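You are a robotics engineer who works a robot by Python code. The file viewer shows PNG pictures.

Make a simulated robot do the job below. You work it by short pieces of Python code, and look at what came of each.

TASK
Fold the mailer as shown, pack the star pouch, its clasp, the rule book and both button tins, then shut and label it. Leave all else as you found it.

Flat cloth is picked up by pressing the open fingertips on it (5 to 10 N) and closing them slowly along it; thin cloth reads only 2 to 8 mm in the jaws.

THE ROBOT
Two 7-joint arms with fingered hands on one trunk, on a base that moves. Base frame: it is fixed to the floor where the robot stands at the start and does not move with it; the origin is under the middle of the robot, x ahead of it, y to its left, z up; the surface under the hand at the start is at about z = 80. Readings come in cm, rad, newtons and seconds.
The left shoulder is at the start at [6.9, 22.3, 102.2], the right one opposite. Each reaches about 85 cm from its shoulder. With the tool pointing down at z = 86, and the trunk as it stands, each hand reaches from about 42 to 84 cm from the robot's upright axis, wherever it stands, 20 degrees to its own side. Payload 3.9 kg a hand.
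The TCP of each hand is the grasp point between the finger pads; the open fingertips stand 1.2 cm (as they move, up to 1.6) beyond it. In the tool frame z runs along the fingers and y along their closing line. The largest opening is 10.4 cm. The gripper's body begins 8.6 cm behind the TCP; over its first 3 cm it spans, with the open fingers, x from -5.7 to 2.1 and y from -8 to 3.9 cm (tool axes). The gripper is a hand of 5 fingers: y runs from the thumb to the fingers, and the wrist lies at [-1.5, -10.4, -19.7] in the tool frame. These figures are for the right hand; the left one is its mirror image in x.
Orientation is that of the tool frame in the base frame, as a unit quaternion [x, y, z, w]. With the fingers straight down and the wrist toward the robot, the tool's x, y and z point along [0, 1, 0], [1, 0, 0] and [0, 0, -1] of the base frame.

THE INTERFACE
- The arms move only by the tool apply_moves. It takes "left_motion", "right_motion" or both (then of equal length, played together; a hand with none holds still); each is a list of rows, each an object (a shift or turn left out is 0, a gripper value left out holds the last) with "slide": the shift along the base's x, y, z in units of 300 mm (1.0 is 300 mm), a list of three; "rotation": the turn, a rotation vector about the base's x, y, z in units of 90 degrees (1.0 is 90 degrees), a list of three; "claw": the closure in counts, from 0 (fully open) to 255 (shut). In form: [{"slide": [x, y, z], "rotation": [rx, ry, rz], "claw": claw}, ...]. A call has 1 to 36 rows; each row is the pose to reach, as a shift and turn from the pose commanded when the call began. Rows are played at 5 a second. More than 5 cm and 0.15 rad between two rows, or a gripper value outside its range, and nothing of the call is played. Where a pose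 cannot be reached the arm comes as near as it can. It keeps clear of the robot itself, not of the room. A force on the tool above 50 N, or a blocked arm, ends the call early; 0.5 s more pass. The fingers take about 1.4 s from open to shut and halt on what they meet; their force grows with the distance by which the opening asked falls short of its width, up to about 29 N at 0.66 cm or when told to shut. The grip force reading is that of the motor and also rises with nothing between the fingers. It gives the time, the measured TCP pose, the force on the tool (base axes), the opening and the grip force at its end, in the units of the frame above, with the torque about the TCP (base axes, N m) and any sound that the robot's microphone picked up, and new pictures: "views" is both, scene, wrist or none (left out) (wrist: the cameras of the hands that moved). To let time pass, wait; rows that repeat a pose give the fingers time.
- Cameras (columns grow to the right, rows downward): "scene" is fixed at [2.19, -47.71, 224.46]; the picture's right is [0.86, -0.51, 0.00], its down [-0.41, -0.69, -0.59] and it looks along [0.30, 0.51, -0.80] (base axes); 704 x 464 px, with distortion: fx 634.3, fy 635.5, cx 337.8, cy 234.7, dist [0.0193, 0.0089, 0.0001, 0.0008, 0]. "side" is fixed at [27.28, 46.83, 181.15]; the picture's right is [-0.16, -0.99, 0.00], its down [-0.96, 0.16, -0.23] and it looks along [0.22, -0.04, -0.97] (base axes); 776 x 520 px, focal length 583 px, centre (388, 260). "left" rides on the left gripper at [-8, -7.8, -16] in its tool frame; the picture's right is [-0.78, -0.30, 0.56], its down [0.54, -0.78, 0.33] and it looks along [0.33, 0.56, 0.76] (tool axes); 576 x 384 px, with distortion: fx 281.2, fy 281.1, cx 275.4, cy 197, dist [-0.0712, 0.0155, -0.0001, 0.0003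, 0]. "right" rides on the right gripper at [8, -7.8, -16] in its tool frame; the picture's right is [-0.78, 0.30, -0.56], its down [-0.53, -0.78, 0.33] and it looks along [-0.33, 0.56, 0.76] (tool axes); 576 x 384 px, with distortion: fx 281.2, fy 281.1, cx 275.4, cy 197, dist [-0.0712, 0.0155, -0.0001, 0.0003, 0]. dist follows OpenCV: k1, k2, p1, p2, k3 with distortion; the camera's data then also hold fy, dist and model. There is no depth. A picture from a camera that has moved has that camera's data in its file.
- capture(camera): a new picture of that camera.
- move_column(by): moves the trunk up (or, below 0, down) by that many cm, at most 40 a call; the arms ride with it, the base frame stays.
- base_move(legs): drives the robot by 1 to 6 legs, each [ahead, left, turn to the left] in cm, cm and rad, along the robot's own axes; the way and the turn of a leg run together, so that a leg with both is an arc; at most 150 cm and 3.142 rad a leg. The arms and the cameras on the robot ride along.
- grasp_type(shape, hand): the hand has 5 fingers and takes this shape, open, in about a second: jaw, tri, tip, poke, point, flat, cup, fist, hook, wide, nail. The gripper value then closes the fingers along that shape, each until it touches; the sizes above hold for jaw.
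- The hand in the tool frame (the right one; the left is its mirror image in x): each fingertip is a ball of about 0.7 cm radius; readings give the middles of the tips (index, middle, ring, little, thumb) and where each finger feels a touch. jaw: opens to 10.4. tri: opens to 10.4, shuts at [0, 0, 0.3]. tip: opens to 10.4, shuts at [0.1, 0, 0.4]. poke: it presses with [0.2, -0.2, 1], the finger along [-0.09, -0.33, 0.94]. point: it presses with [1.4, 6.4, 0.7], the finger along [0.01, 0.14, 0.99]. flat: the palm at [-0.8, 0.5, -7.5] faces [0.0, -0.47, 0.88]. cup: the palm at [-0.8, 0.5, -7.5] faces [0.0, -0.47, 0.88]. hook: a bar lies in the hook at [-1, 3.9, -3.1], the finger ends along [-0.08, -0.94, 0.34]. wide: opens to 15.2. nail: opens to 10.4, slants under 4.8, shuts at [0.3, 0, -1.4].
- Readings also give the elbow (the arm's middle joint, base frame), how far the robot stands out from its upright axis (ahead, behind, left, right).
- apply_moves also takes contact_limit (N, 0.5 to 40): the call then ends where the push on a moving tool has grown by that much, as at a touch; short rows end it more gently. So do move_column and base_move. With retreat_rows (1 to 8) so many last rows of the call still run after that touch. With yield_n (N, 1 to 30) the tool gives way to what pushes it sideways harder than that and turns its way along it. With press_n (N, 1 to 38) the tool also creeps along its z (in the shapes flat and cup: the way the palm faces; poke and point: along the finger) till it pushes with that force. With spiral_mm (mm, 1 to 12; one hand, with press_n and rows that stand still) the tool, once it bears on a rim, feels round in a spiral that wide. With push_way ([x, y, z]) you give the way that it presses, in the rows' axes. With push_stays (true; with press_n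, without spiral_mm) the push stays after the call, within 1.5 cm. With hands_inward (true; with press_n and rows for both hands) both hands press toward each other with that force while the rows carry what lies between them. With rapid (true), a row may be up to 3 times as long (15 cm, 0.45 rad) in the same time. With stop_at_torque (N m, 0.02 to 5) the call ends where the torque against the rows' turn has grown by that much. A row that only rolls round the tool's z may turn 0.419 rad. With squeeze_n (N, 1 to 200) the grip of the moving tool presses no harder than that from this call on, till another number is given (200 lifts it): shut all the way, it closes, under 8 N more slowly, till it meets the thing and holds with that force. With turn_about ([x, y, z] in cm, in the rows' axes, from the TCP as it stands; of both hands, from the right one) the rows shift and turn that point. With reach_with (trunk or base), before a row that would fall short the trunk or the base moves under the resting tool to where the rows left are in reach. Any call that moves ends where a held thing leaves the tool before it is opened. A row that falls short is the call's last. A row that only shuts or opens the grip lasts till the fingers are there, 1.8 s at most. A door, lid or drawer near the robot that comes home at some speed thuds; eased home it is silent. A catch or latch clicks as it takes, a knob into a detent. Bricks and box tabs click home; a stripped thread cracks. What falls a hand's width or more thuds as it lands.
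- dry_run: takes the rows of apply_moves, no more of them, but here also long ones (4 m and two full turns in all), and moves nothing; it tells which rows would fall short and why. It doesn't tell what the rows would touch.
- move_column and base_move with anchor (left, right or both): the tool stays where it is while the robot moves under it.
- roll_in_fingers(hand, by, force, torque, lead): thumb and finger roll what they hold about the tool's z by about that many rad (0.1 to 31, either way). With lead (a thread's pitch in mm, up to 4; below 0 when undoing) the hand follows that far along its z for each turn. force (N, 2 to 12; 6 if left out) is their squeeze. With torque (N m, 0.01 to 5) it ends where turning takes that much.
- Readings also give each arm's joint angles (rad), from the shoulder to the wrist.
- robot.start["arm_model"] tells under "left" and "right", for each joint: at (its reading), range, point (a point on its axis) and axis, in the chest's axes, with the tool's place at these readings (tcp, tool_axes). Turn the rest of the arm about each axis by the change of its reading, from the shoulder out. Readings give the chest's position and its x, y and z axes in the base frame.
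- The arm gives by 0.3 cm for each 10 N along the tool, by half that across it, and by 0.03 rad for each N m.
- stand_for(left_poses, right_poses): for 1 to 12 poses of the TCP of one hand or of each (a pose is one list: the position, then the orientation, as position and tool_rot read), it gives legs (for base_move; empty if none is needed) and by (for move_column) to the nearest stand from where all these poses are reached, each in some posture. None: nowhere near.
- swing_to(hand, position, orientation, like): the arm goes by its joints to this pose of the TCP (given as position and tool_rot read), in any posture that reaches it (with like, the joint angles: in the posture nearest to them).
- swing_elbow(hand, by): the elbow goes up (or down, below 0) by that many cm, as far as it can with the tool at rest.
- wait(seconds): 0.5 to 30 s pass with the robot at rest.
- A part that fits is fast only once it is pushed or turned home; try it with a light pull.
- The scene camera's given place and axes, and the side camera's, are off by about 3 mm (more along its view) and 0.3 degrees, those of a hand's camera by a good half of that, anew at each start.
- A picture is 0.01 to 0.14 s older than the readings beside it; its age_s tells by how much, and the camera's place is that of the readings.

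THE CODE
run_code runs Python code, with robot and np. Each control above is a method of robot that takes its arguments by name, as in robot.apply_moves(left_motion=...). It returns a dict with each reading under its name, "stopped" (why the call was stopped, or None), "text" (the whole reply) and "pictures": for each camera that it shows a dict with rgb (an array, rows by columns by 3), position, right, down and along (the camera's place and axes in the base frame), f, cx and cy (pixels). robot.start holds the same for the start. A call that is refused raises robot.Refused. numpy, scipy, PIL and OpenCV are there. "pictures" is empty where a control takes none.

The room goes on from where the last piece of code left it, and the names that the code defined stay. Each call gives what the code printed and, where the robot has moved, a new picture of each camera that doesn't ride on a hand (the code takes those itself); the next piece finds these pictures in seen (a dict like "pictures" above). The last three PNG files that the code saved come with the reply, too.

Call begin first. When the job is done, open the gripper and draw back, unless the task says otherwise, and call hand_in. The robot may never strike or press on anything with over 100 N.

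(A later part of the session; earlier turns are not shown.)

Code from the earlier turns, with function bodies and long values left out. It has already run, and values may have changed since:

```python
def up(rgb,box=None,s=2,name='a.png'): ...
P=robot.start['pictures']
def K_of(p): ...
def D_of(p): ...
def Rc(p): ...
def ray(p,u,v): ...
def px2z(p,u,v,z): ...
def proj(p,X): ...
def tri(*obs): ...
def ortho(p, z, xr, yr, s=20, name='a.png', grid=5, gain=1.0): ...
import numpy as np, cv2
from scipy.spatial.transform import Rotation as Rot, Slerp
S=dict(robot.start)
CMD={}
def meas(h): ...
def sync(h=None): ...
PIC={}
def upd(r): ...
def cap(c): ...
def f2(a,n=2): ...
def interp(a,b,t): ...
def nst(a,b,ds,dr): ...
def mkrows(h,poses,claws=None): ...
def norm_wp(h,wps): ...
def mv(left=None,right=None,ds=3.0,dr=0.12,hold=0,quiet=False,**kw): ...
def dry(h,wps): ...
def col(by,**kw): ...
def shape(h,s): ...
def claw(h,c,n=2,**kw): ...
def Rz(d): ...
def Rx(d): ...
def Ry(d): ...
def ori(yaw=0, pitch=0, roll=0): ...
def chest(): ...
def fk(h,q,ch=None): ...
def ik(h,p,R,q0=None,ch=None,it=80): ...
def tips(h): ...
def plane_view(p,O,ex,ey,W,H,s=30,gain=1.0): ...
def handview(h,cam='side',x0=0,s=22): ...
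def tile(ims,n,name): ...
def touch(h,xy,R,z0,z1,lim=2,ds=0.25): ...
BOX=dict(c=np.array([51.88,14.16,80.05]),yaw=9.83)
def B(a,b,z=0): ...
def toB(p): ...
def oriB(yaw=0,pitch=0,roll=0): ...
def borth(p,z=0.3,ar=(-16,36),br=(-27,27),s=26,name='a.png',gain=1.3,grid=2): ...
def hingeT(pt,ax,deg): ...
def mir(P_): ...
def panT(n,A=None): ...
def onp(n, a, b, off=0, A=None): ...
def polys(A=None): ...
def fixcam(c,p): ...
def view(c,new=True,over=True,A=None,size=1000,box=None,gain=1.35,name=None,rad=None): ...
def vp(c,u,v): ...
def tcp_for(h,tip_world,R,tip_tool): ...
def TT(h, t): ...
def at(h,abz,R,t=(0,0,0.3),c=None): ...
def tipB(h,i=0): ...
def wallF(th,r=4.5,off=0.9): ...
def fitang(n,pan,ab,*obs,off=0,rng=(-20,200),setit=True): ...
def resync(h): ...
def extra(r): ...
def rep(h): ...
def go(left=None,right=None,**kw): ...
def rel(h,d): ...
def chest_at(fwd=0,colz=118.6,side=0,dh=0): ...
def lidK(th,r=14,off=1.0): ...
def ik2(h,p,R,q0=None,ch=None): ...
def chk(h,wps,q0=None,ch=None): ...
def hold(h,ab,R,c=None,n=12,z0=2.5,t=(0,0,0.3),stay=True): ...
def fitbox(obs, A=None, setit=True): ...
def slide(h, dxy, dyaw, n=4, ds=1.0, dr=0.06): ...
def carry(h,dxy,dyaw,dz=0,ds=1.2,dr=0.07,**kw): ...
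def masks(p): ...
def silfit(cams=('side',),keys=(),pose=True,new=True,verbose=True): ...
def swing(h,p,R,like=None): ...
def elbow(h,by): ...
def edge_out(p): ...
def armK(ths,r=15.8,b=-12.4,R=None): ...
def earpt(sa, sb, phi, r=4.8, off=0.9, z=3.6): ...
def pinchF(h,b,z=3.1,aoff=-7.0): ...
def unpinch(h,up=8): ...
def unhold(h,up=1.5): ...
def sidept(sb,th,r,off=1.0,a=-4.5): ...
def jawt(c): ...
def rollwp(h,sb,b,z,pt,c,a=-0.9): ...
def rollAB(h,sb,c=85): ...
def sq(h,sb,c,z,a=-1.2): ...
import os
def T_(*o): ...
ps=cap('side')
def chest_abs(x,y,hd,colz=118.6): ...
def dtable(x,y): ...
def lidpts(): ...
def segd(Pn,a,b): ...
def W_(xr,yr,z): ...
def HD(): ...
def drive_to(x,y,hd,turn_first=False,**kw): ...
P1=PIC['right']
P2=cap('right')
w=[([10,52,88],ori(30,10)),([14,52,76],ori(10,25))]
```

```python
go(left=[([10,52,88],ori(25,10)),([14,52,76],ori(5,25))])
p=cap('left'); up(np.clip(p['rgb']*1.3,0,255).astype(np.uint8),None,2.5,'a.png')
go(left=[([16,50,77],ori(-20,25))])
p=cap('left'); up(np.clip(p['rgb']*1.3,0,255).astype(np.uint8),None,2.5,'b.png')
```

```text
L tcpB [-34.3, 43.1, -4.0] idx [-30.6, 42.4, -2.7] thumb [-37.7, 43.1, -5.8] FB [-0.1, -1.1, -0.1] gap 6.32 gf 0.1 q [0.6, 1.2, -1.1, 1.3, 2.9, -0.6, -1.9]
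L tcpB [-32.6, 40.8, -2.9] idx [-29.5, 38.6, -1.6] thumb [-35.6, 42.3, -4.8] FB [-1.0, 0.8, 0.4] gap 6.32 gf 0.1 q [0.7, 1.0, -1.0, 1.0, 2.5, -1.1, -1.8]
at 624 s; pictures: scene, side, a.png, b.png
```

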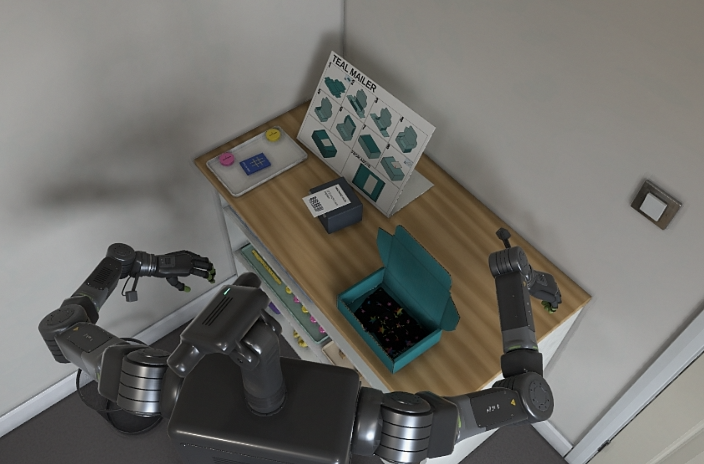

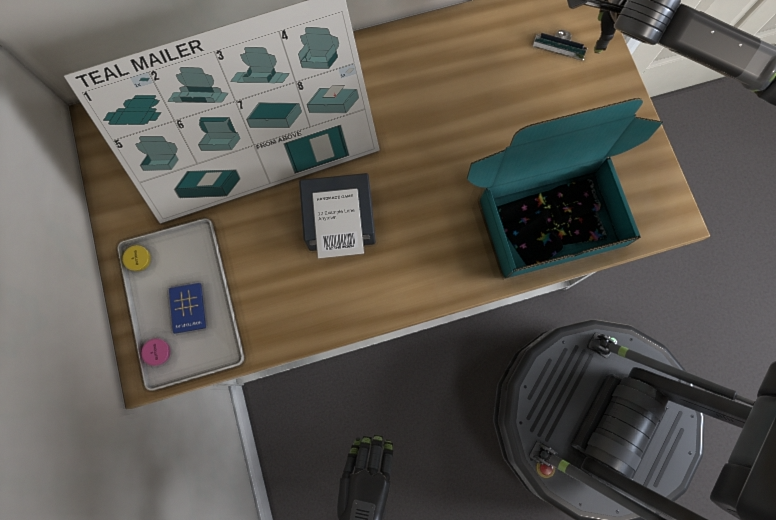

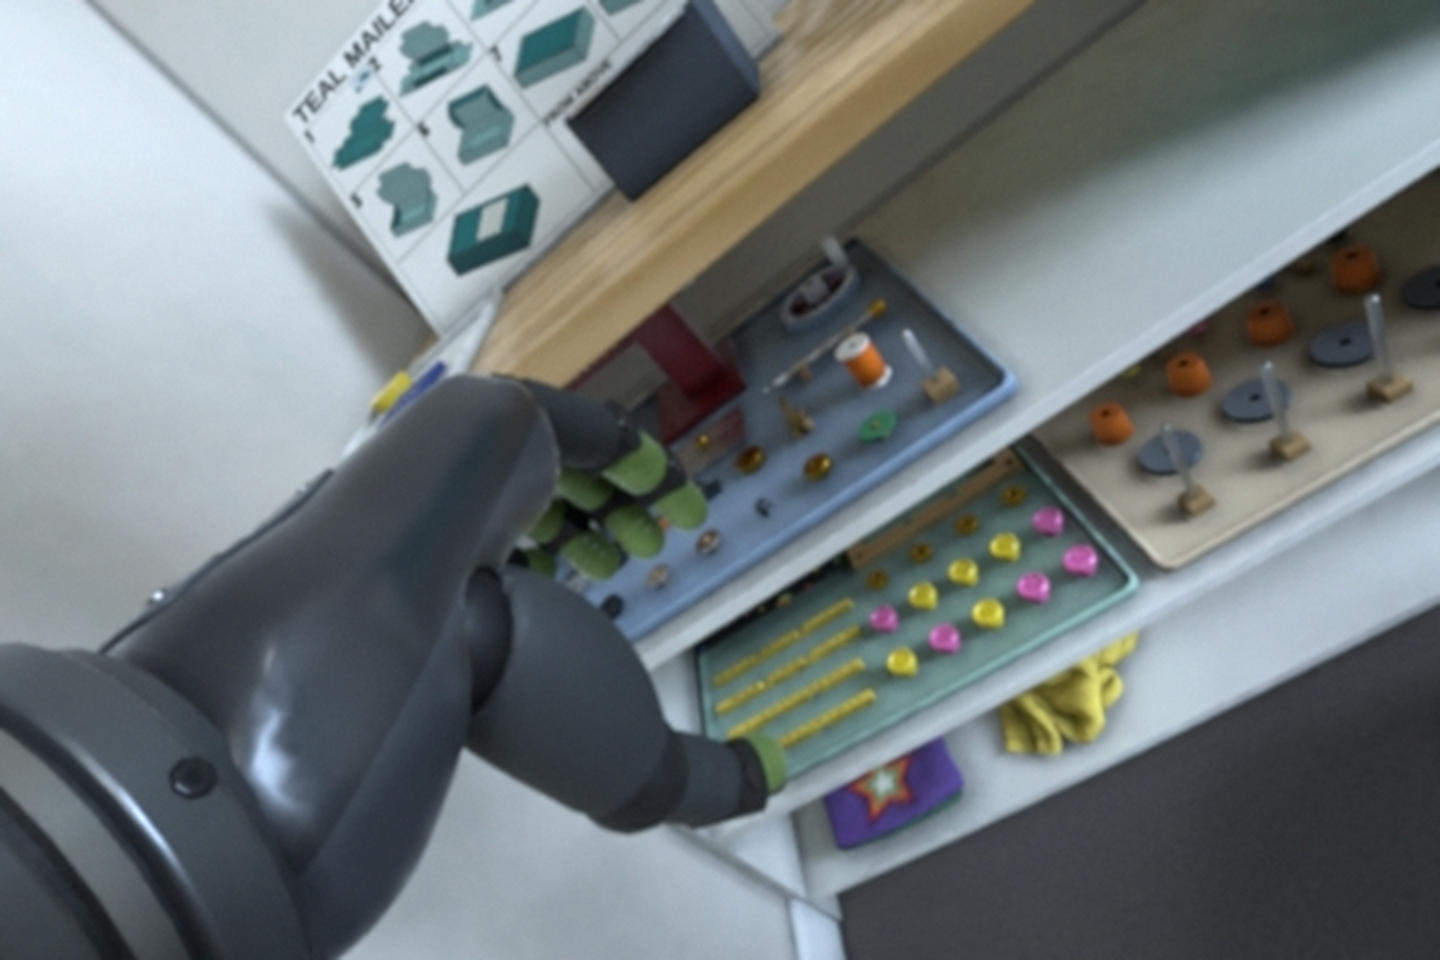

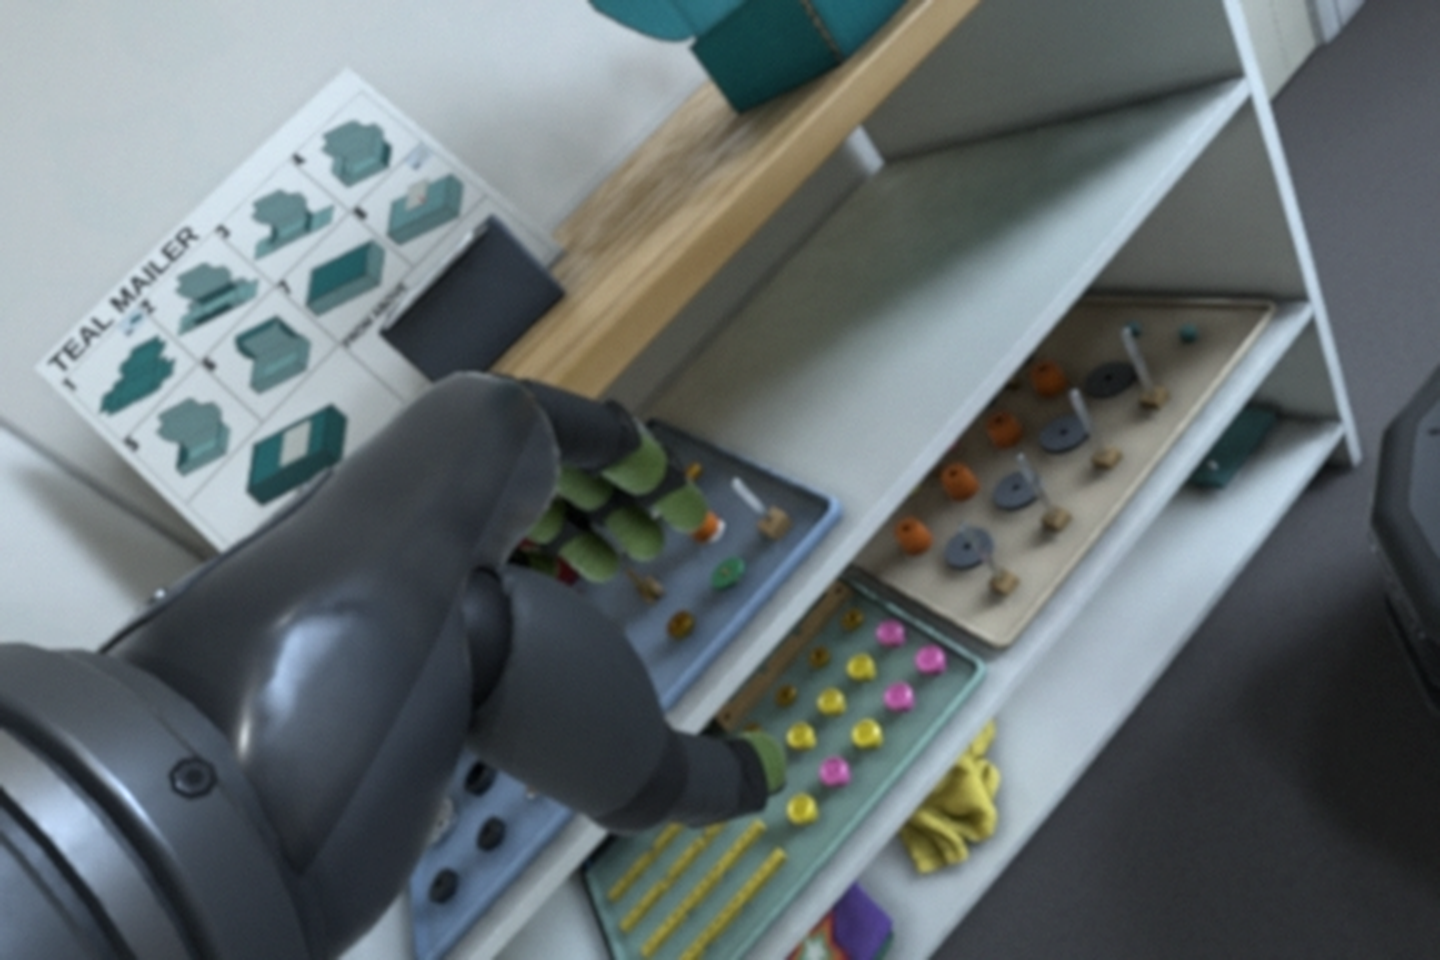

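```python
go(left=[([14,52,82],ori(10,15)),([11,49,97],ori(40,0))])
o1=lambda u,v:(P1,20+u/8-.5,50+v/8-.5); o2=lambda u,v:(P2,120+u/4-.5,110+v/4-.5)
os_=lambda x,y:(ps,)+tuple(proj(ps,np.array([[x,y,81.0]]))[0])
for nm,o in {'near right':[o1(672,750),o2(365,692),os_(83.4,-0.15)],'far right':[o1(805,637),o2(425,595),os_(85.6,-1.45)],'black right':[o1(765,580),o2(392,562)],'hole':[o1(615,315),o2(248,408)],'tab right':[o1(645,432),o2(297,487)],'tab left':[o1(470,262),o2(152,398)],'near left':[o1(95,180),os_(87.7,8.75)],'black left':[o1(290,128),o2(15,338)]}.items():
    X,e=tri(*o); print(nm,f2(X),f2(e))
ortho(P2,80.9,(80,94),(-5,11),50,'a.png')
```

```text
L tcpB [-37.5, 40.5, 17.2] idx [-33.9, 42.3, 16.8] thumb [-40.7, 38.3, 17.0] FB [0.1, 0.8, 0.4] gap 6.32 gf 0.1 q [1.1, 1.5, -1.1, 2.1, 1.3, -0.9, 0.5]
near right [83.49, -0.53, 80.5] [0.13, 0.13, 0.24]
far right [85.34, -1.46, 81.31] [0.05, 0.13, 0.18]
black right [85.87, -0.78, 81.42] [0.04, 0.04]
hole [88.7, 2.34, 81.61] [0.0, 0.0]
tab right [87.18, 1.3, 81.59] [0.04, 0.04]
tab left [88.68, 4.14, 81.4] [0.04, 0.04]
near left [88.12, 8.48, 80.31] [0.0, 0.0]
black left [89.43, 6.66, 81.45] [0.06, 0.06]
at 627 s; pictures: scene, side, a.png
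```

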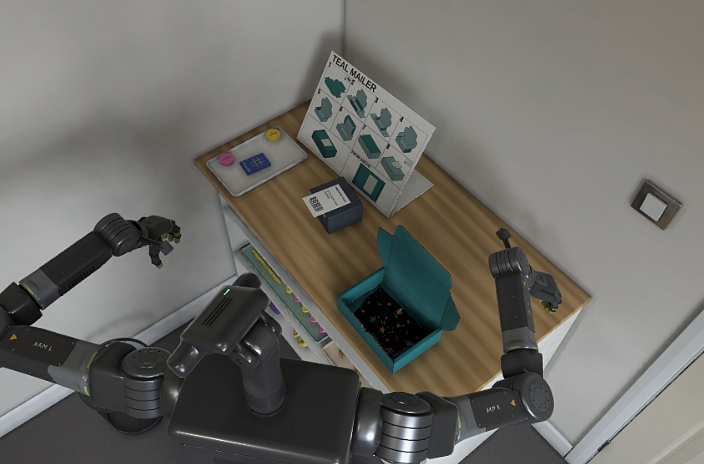

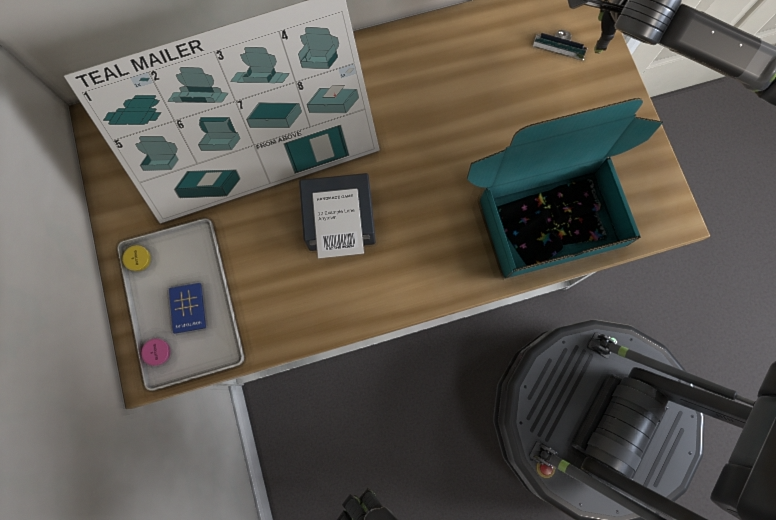

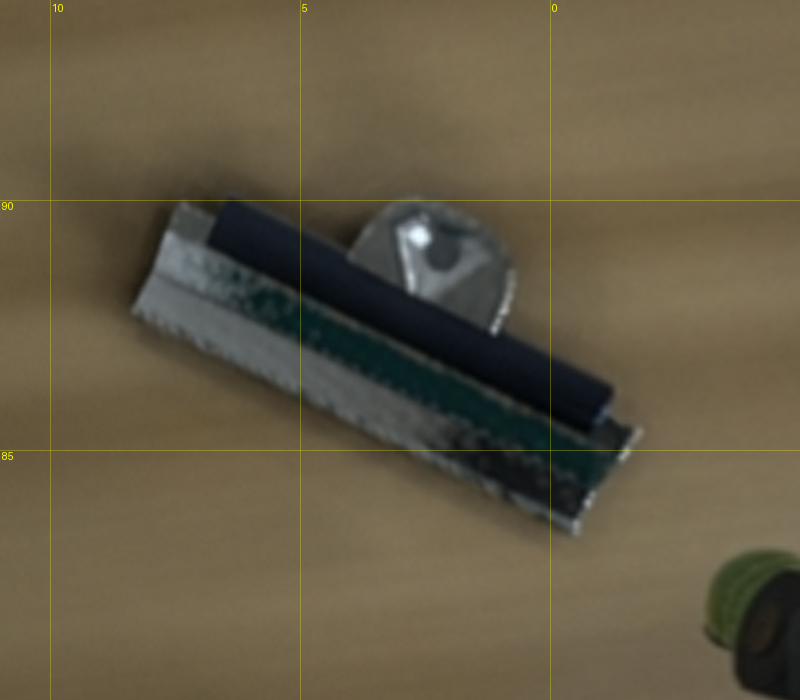

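```python
print('back right corner',f2(px2z(P1,412/2-.5,125/2-.5,80.05)),'back edge',f2(px2z(P1,160/2,2/2,80.05)),f2(px2z(P2,120+598/4,110+5/4,80.05)))
go(right=[([83,-3,90],ori(-10)),([83,-2,90],ori(63.2))])
shape('right','wide'); print(S['right_finger_gap'],S['right_fingertips'])
mv(right=[(None,None,55)]*3); print(S['right_fingertips'])
go(right=[([87.1,3.3,85.5],None)],hold=1,contact_limit=4)
print(f2(tips('right'),1),S['right_elbow'])
p=cap('right'); up(np.clip(p['rgb']*1.3,0,255).astype(np.uint8),None,2,'b.png')
```

```text
back right corner [103.2, -7.5, 80.05] back edge [101.39, 9.42, 80.05] [103.36, -7.72, 80.05]
R tcpB [28.8, -17.8, 9.9] idx [30.1, -14.7, 9.6] thumb [27.0, -20.7, 9.6] FB [-0.8, -0.7, -0.1] gap 4.99 gf 0.1 q [0.6, 1.1, -0.4, 1.4, 1.4, -1.0, -0.3]
14.86 [[0.68, 8.12, -1.45], [-1.07, 8.13, -1.12], [-2.7, 7.79, -1.26], [-4.54, 7.37, -3.29], [-0.2, -8.17, -1.31]]
   > left_mean force: [-0.03, -0.2, -0.05]
   > right_mean force: [-0.12, -0.07, 0.13]
R tcpB [28.8, -17.9, 9.9] idx [31.9, -12.1, 10.0] thumb [25.3, -23.5, 10.1] FB [0.3, -0.3, -0.5] gap 11.92 gf 0.1 q [0.6, 1.1, -0.4, 1.4, 1.4, -1.0, -0.3]
[[0.51, 6.5, -0.08], [-1.17, 6.6, -0.09], [-2.7, 6.72, -0.43], [-4.36, 6.35, -2.4], [-0.05, -6.63, -0.19]]
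R tcpB [33.4, -13.0, 5.6] idx [36.4, -7.1, 5.7] thumb [29.8, -18.6, 5.8] FB [-0.1, 0.1, 0.3] gap 11.93 gf 0.0 q [0.8, 0.9, -0.5, 1.0, 1.2, -1.0, -0.5]
[[89.5, 9.5, 85.7], [91.1, 8.8, 85.7], [92.6, 8.2, 86.1], [93.9, 7.1, 88.1], [84.1, -2.6, 85.9]] [59.41, -25.43, 104.96]
at 637 s; pictures: scene, side, b.png
```

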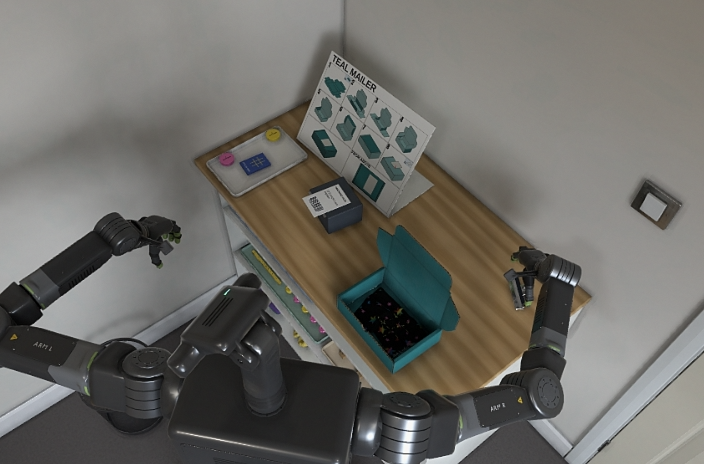

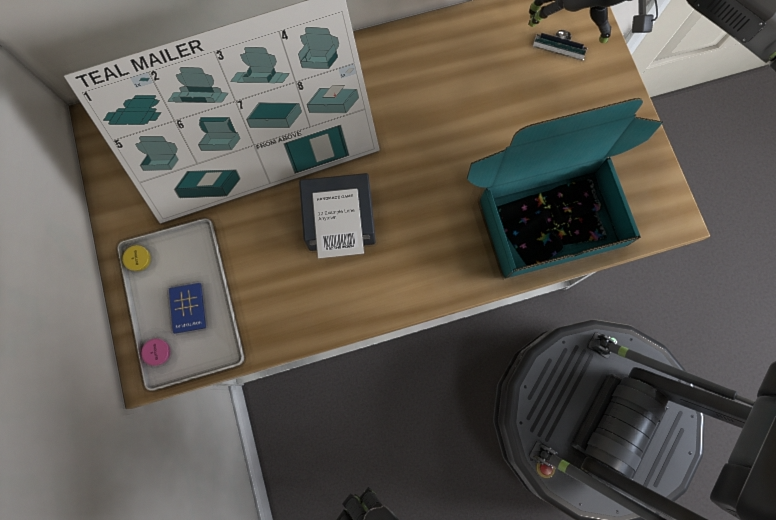

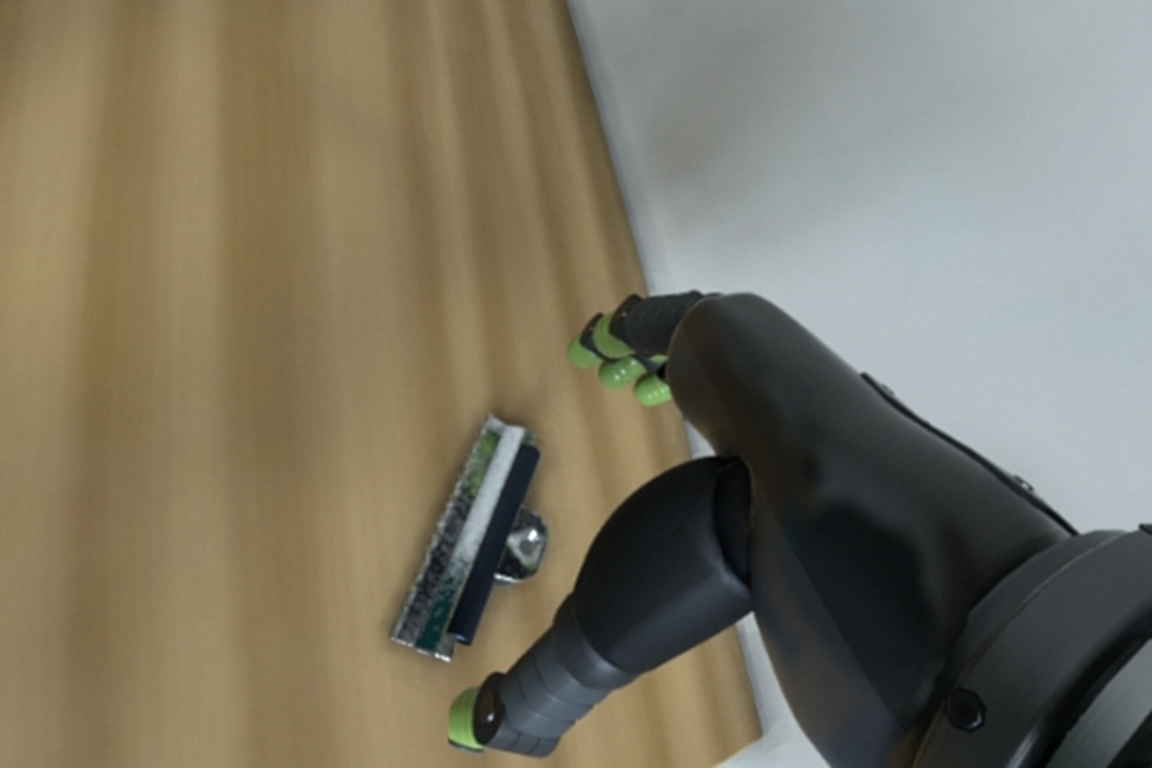

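```python
p=PIC['right']
A_=[px2z(p,u/2-.5,v/2-.5,z) for u,v,z in [(492,413,80.4),(390,636,80.4),(527,428,81.3),(450,660,81.3)]]; print(f2(A_))
cc=(A_[0]+A_[1])/2+1.55*np.array([0.892,-0.451,0]); print(cc)
go(right=[([cc[0],cc[1],82.6],None)],ds=1.0,contact_limit=3)
go(right=[([cc[0],cc[1],81.2],None)],ds=0.4,contact_limit=2.5,hold=1)
up(np.clip(cap('right')['rgb']*1.3,0,255).astype(np.uint8),(160,120,400,384),3.5,'a.png')
mv(right=[(None,None,c) for c in np.linspace(60,115,8)]+[(None,None,115)]*3,squeeze_n=10)
print(S.get('right_touch'))
up(np.clip(cap('right')['rgb']*1.3,0,255).astype(np.uint8),(160,120,400,384),3.5,'b.png')
```

```text
[[88.3, 8.27, 80.4], [83.64, -0.74, 80.4], [89.54, 7.41, 81.3], [85.53, -1.72, 81.3]]
[87.35436418  3.06768742 80.4       ]
R tcpB [33.6, -13.3, 2.5] idx [36.7, -7.5, 2.6] thumb [30.0, -19.0, 2.7] FB [-0.9, -0.4, -0.1] gap 11.93 gf 0.0 q [0.8, 0.9, -0.5, 0.9, 1.3, -1.0, -0.5]
R tcpB [33.5, -13.4, 1.1] idx [36.6, -7.5, 1.2] thumb [29.9, -19.1, 1.3] FB [-0.5, 0.2, -0.4] gap 11.93 gf 0.1 q [0.8, 0.8, -0.5, 0.9, 1.3, -1.0, -0.6]
   > left_mean force: [0.03, -0.02, -0.08]
   > right_mean force: [-0.06, -0.05, 0.76]
   > right_touch: [[0.95, 5.43, 1.04], [-0.88, 5.05, 0.34], -, -, [-0.13, -4.47, 0.18]]
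R tcpB [33.7, -13.3, 1.3] idx [35.9, -8.6, 1.0] thumb [31.0, -17.5, 1.0] FB [-0.3, 0.6, 2.7] gap 9.17 gf 9.9 q [0.8, 0.8, -0.5, 0.9, 1.3, -1.0, -0.6]
[[0.95, 5.43, 1.04], [-0.88, 5.05, 0.34], None, None, [-0.13, -4.47, 0.18]]
at 644 s; pictures: scene, side, a.png, b.png
```

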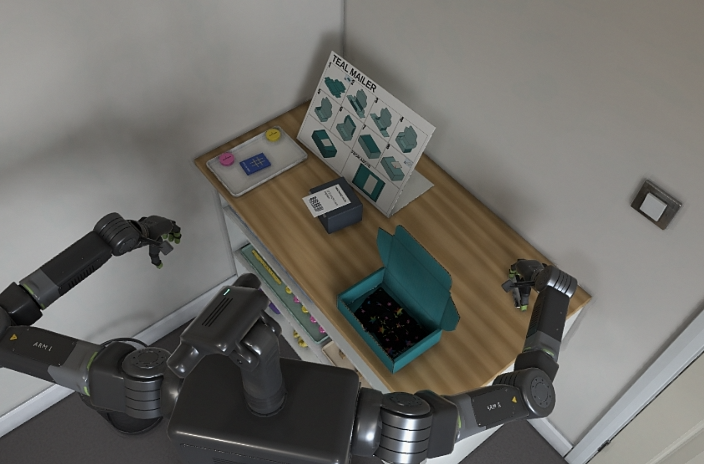

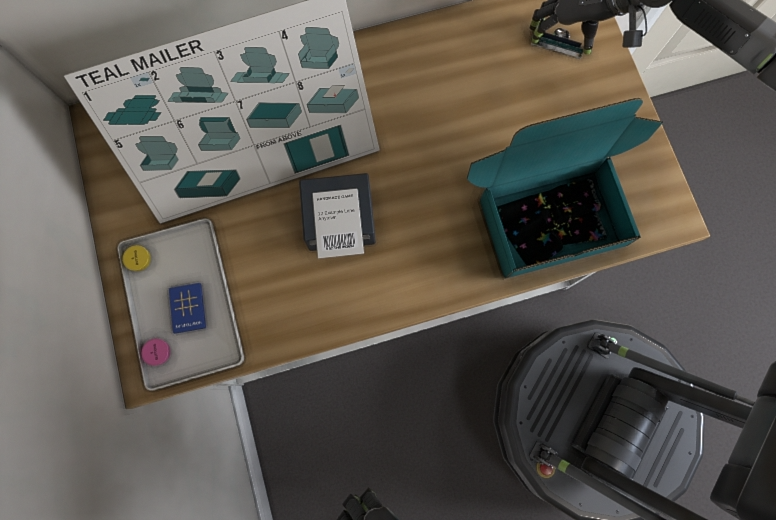

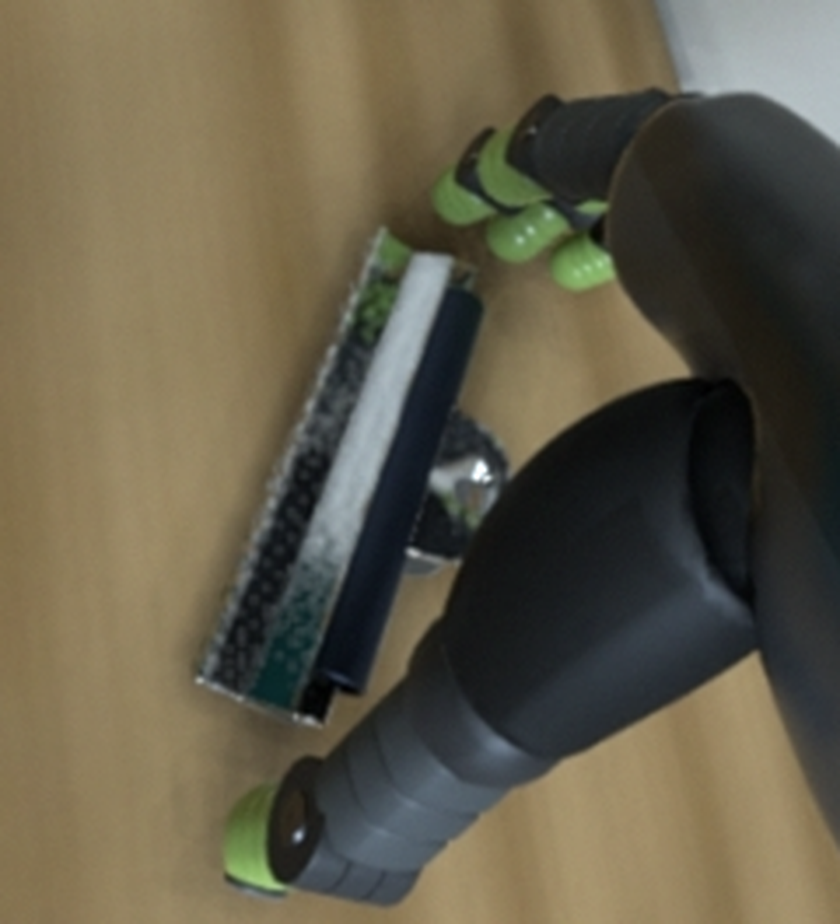

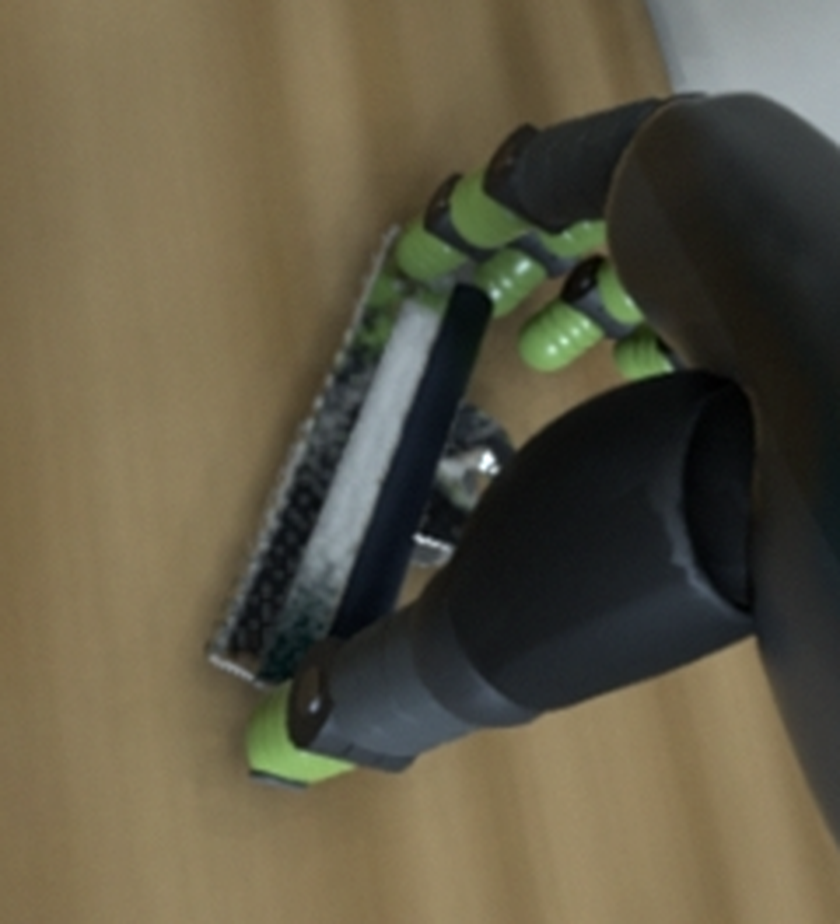

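```python
p0=CMD['right'][0].copy()
go(right=[(p0+[0,0,1.5],None),(p0+[0,0,4],None)],ds=0.5,hold=3)
print(S.get('right_touch'))
up(np.clip(cap('right')['rgb']*1.3,0,255).astype(np.uint8),(160,120,400,384),3.5,'b.png')
up(np.clip(cap('side')['rgb']*1.3,0,255).astype(np.uint8),(510,0,640,80),7,'a.png')
```

```text
> left_mean force: [0.19, 0.18, -0.06]
   > right_mean force: [-0.01, 0.06, -0.33]
   > right_touch: [[0.85, 5.29, 0.98], [-0.92, 4.93, 0.29], -, -, [0.01, -4.7, 0.33]]
R tcpB [33.7, -13.4, 5.2] idx [35.8, -8.8, 4.8] thumb [30.9, -17.9, 4.8] FB [0.5, 0.0, 0.5] gap 9.12 gf 10.1 q [0.8, 0.9, -0.5, 1.0, 1.2, -1.0, -0.5]
[[0.85, 5.29, 0.98], [-0.92, 4.93, 0.29], None, None, [0.01, -4.7, 0.33]]
at 646 s; pictures: scene, side, b.png, a.png
```

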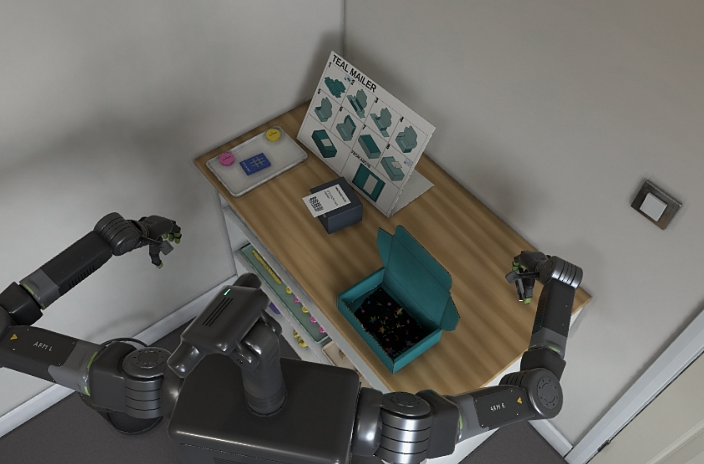

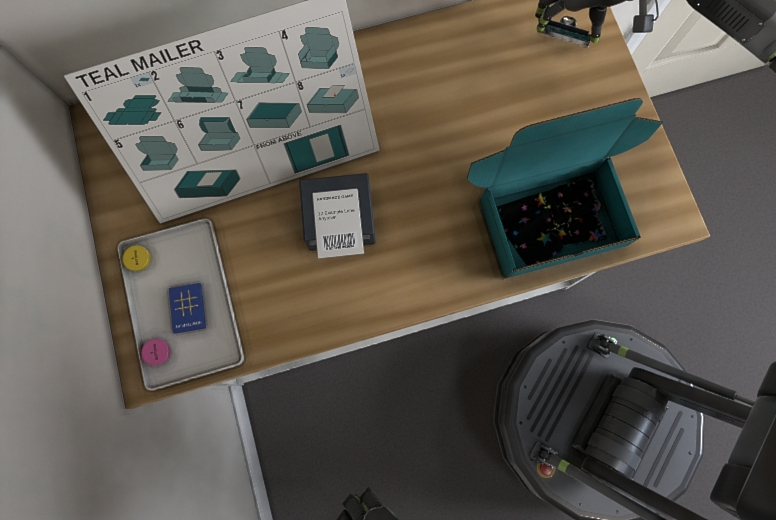

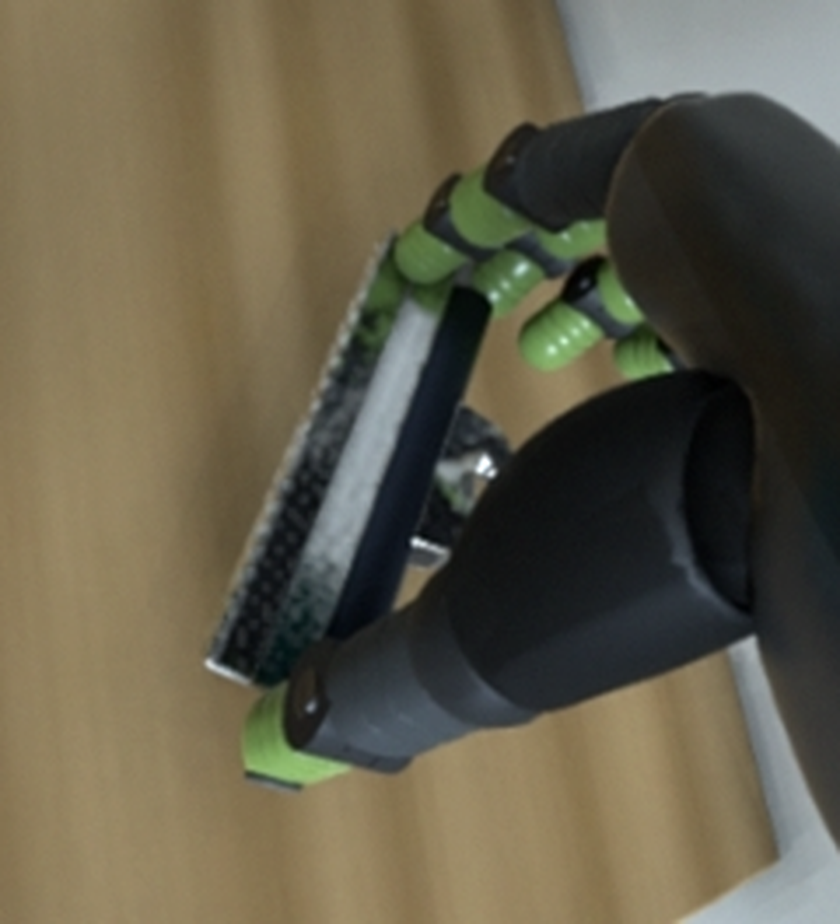

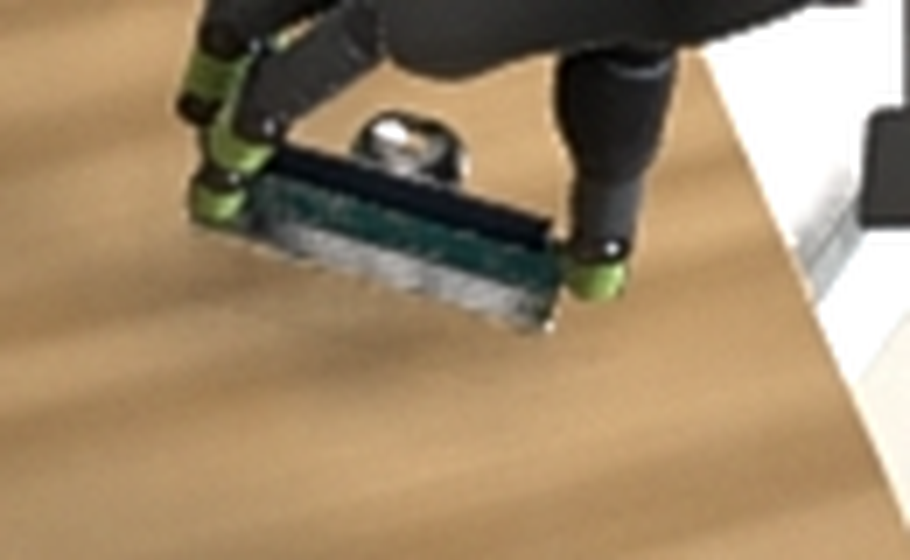

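```python
HANDP=np.array([[x,y,z] for x in(-5.8,2.4) for y,z in[(-6.8,1),(7.4,1),(-7,-4),(7.4,-4),(-8,-9),(4.5,-9),(-9,-12),(3,-12)]]+[[8,-7.8,-16],[10,-9,-17],[9.5,-6,-15],[-6,-10.4,-19.7],[3,-10.4,-19.7],[-1.5,-5.5,-20]])
def lidclear(h,p,R):
    Pn=R.apply(HANDP*([-1,1,1] if h=='left' else [1,1,1]))+p
    Pn=np.vstack([Pn]+[np.linspace(Pn[i],Pn[j],5) for i in range(16) for j in range(i+1,16)])
    PL=polys(); out=[]
    for n in ('D','DL','DR','T'):
        Q=PL[n]; c=Q.mean(0); Q=np.vstack([Q,Q[:1]]); E=np.vstack([np.linspace(Q[i],Q[i+1],10) for i in range(len(Q)-1)])
        out+=[c+(E-c)*s for s in (1,0.75,0.5,0.25)]
    L_=np.vstack(out)
    from scipy.spatial import cKDTree
    return round(float(cKDTree(L_).query(Pn)[0].min()),1)
w=[([82,-3,95],ori(63)),([74,-8,102],ori(60)),([62,-8,103],ori(65)),([53,-6,102],ori(80)),([50.5,2,98],ori(93)),(B(-0.8,-2,13),oriB(90,0)),(B(0.3,-2,3),oriB(90,0))]
print([lidclear('right',np.array(a,float),b) for a,b in w])
dry('right',w); q=chk('right',w)
```

```text
[13.0, 12.2, 3.3, 2.4, 4.7, 2.7, 1.4]
every row is in reach
right fingertips at the last pose, as now bent (base frame): [[51.9, 15.9, 82.6], [53.6, 16.3, 82.6], [55.4, 15.8, 83.0], [56.9, 16.1, 84.4], [53.6, 5.8, 82.6]]
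r [27.6, -18.8, 15.0] err 0.0 0.0 q [0.6, 1.2, -0.4, 1.5, 1.4, -1.1, -0.2] elb [59.0, -35.0, 110.0] wr [23.0, -28.0, 35.0]
r [19.2, -23.0, 22.0] err 0.0 0.0 q [0.4, 1.8, -0.5, 1.9, 1.8, -0.8, 0.0] elb [54.0, -43.0, 127.0] wr [14.0, -32.0, 42.0]
r [7.2, -21.7, 23.0] err 0.0 0.0 q [0.5, 2.1, -0.6, 2.3, 1.7, -0.5, 0.2] elb [49.0, -44.0, 134.0] wr [3.0, -31.0, 43.0]
r [-1.5, -18.8, 22.0] err 0.8 0.02 q [0.5, 2.0, -0.6, 2.5, 1.7, -0.6, 0.1] elb [50.0, -45.0, 132.0] wr [-2.0, -29.0, 42.0]
r [-3.2, -10.6, 18.0] err 0.0 0.0 q [0.4, 1.3, -0.3, 2.4, 1.3, -1.2, 0.2] elb [58.0, -37.0, 109.0] wr [-2.0, -21.0, 38.0]
r [-0.8, -2.0, 13.0] err 0.0 0.0 q [0.6, 0.9, -0.6, 2.2, 1.1, -1.3, 0.1] elb [58.0, -28.0, 102.0] wr [1.0, -12.0, 33.0]
r [0.3, -2.0, 3.0] err 0.0 0.0 q [0.4, 0.9, -0.6, 2.0, 1.0, -1.1, -0.1] elb [55.0, -29.0, 99.0] wr [2.0, -12.0, 23.0]
at 646 s; pictures: scene, side
```

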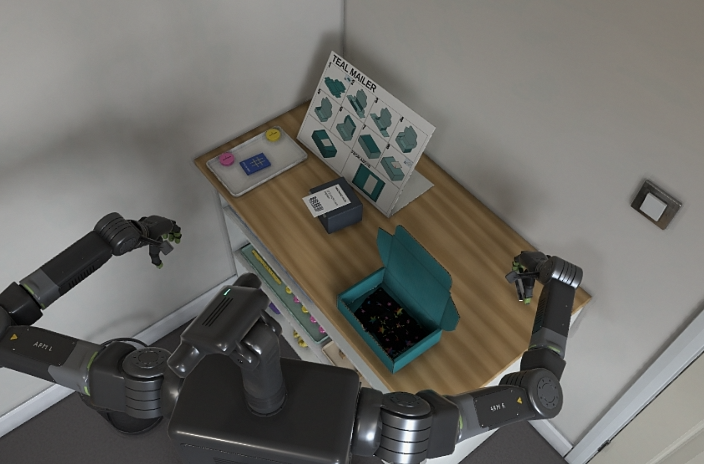

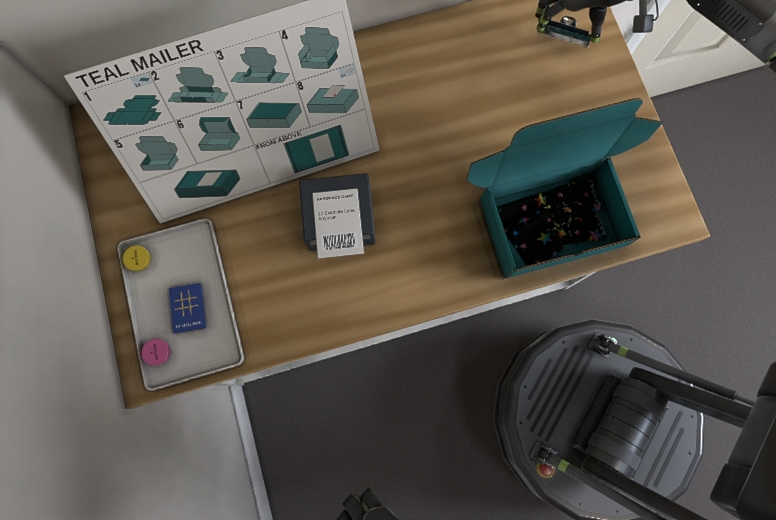

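```python
go(right=[([82,-3,95],ori(63)),([73,-8,102],ori(60)),([70,-8.5,103],ori(62))],ds=1.5,dr=0.06)
print(S.get('right_touch'))
drive_to(3.0,-8.3,S['robot x, y, heading'][2]); rep('right'); print(S['right_position'])
w=[([52,-7,102.5],ori(72)),([50,2,98],ori(93)),(B(-1.0,-2,13),oriB(90,0))]
print([lidclear('right',np.array(a,float),b) for a,b in w])
go(right=w,ds=1.5,dr=0.06,hold=1); print(S.get('right_touch'))
view('right',name='b.png',gain=1.8)
```

```text
> right_touch: [[0.91, 5.31, 0.98], [-0.91, 4.92, 0.3], -, -, [-0.09, -4.58, 0.34]]
R tcpB [15.3, -22.9, 22.9] idx [17.4, -18.5, 22.5] thumb [12.5, -27.3, 22.6] FB [-0.6, -0.3, 0.2] gap 9.05 gf 10.2 q [0.5, 1.9, -0.6, 2.0, 1.8, -0.7, 0.0]
[[0.91, 5.31, 0.98], [-0.91, 4.92, 0.3], None, None, [-0.09, -4.58, 0.34]]
   > right_touch: [[0.91, 5.36, 1.02], [-0.97, 4.9, 0.26], -, -, [-0.12, -4.55, 0.3]]
base [3.13, -7.9, 0.859]
R tcpB [6.0, -21.8, 23.1] idx [8.1, -17.4, 22.7] thumb [3.2, -26.1, 22.7] FB [-0.3, -0.4, -0.8] gap 9.05 gf 10.1 q [0.5, 1.9, -0.6, 2.0, 1.8, -0.7, 0.0]
[60.78, -8.2, 103.17]
[3.3, 5.2, 2.9]
   > right_touch: [[0.33, 5.32, 0.97], [-0.86, 4.86, 0.32], -, -, [-0.08, -4.69, 0.35]]
R tcpB [-0.8, -2.1, 12.9] idx [-1.4, 2.8, 12.5] thumb [-0.8, -7.3, 12.4] FB [0.8, 0.3, -0.8] gap 9.02 gf 10.4 q [0.7, 1.0, -0.6, 1.9, 1.3, -1.2, -0.2]
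[[0.33, 5.32, 0.97], [-0.86, 4.86, 0.32], None, None, [-0.08, -4.69, 0.35]]
at 658 s; pictures: scene, side, b.png
```

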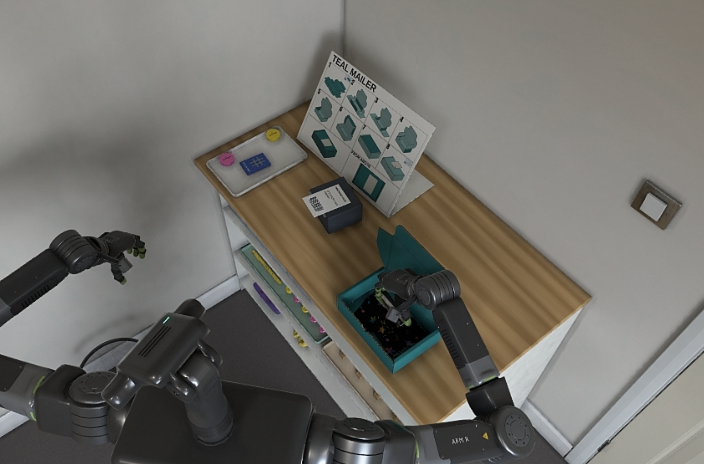

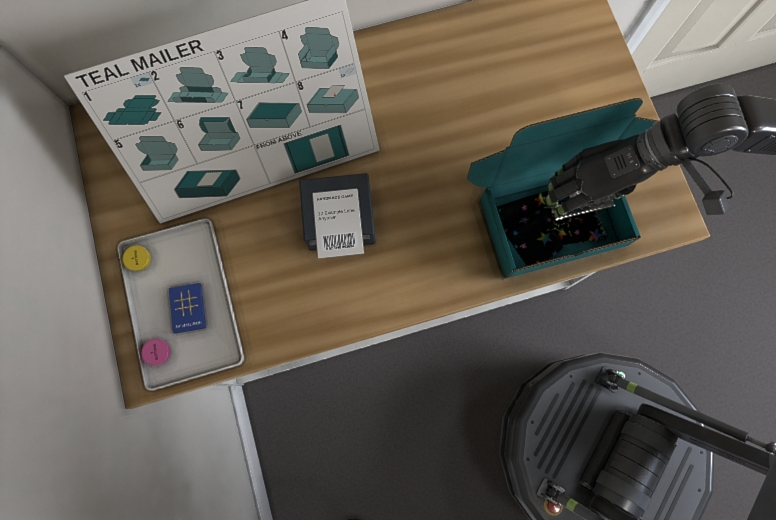

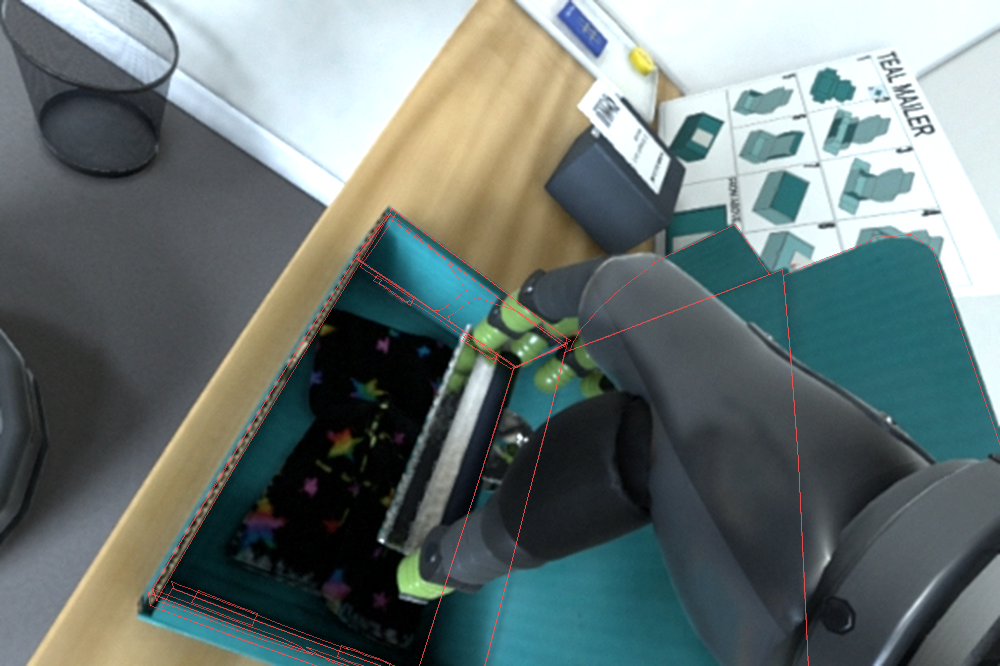

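```python
Rr=Rot.from_rotvec(Rz(BOX['yaw']).apply([0,-np.radians(8),0]))*oriB(90,0)
print(f2(Rz(-BOX['yaw']).apply(Rr.apply([0,0,-10]))),lidclear('right',B(1.1,-2.2,3),Rr))
go(right=[(B(0.8,-2.2,8),Rr),(B(1.1,-2.2,4.0),Rr)],ds=1.0,contact_limit=3)
go(right=[(B(1.1,-2.2,1.3),Rr)],ds=0.3,contact_limit=1.8)
view('right',name='a.png',gain=2.2,over=False)
```

```text
[-1.39, -0.0, 9.9] 0.9
   > right_touch: [[0.35, 5.3, 1.01], [-1.07, 4.62, 0.38], -, -, [-0.07, -4.67, 0.42]]
R tcpB [1.2, -2.4, 3.8] idx [0.6, 2.5, 3.2] thumb [1.3, -7.5, 3.4] FB [-0.3, -0.9, -0.4] gap 9.02 gf 10.1 q [0.5, 0.9, -0.6, 1.8, 1.1, -1.0, -0.3]
   > right_touch: [[0.42, 5.27, 1.02], [-0.92, 4.92, 0.33], -, -, [-0.06, -4.65, 0.47]]
   > stopped in row 8 (right hand): the force on the tool changed by as much as was asked; the commanded pose now lies on the row's line, as far along as the tool got
R tcpB [1.1, -2.3, 1.9] idx [0.5, 2.5, 1.4] thumb [1.3, -7.5, 1.6] FB [-0.5, -0.6, 1.4] gap 9.01 gf 9.6 q [0.5, 0.9, -0.6, 1.8, 1.1, -1.0, -0.3]
at 664 s; pictures: scene, side, a.png
```

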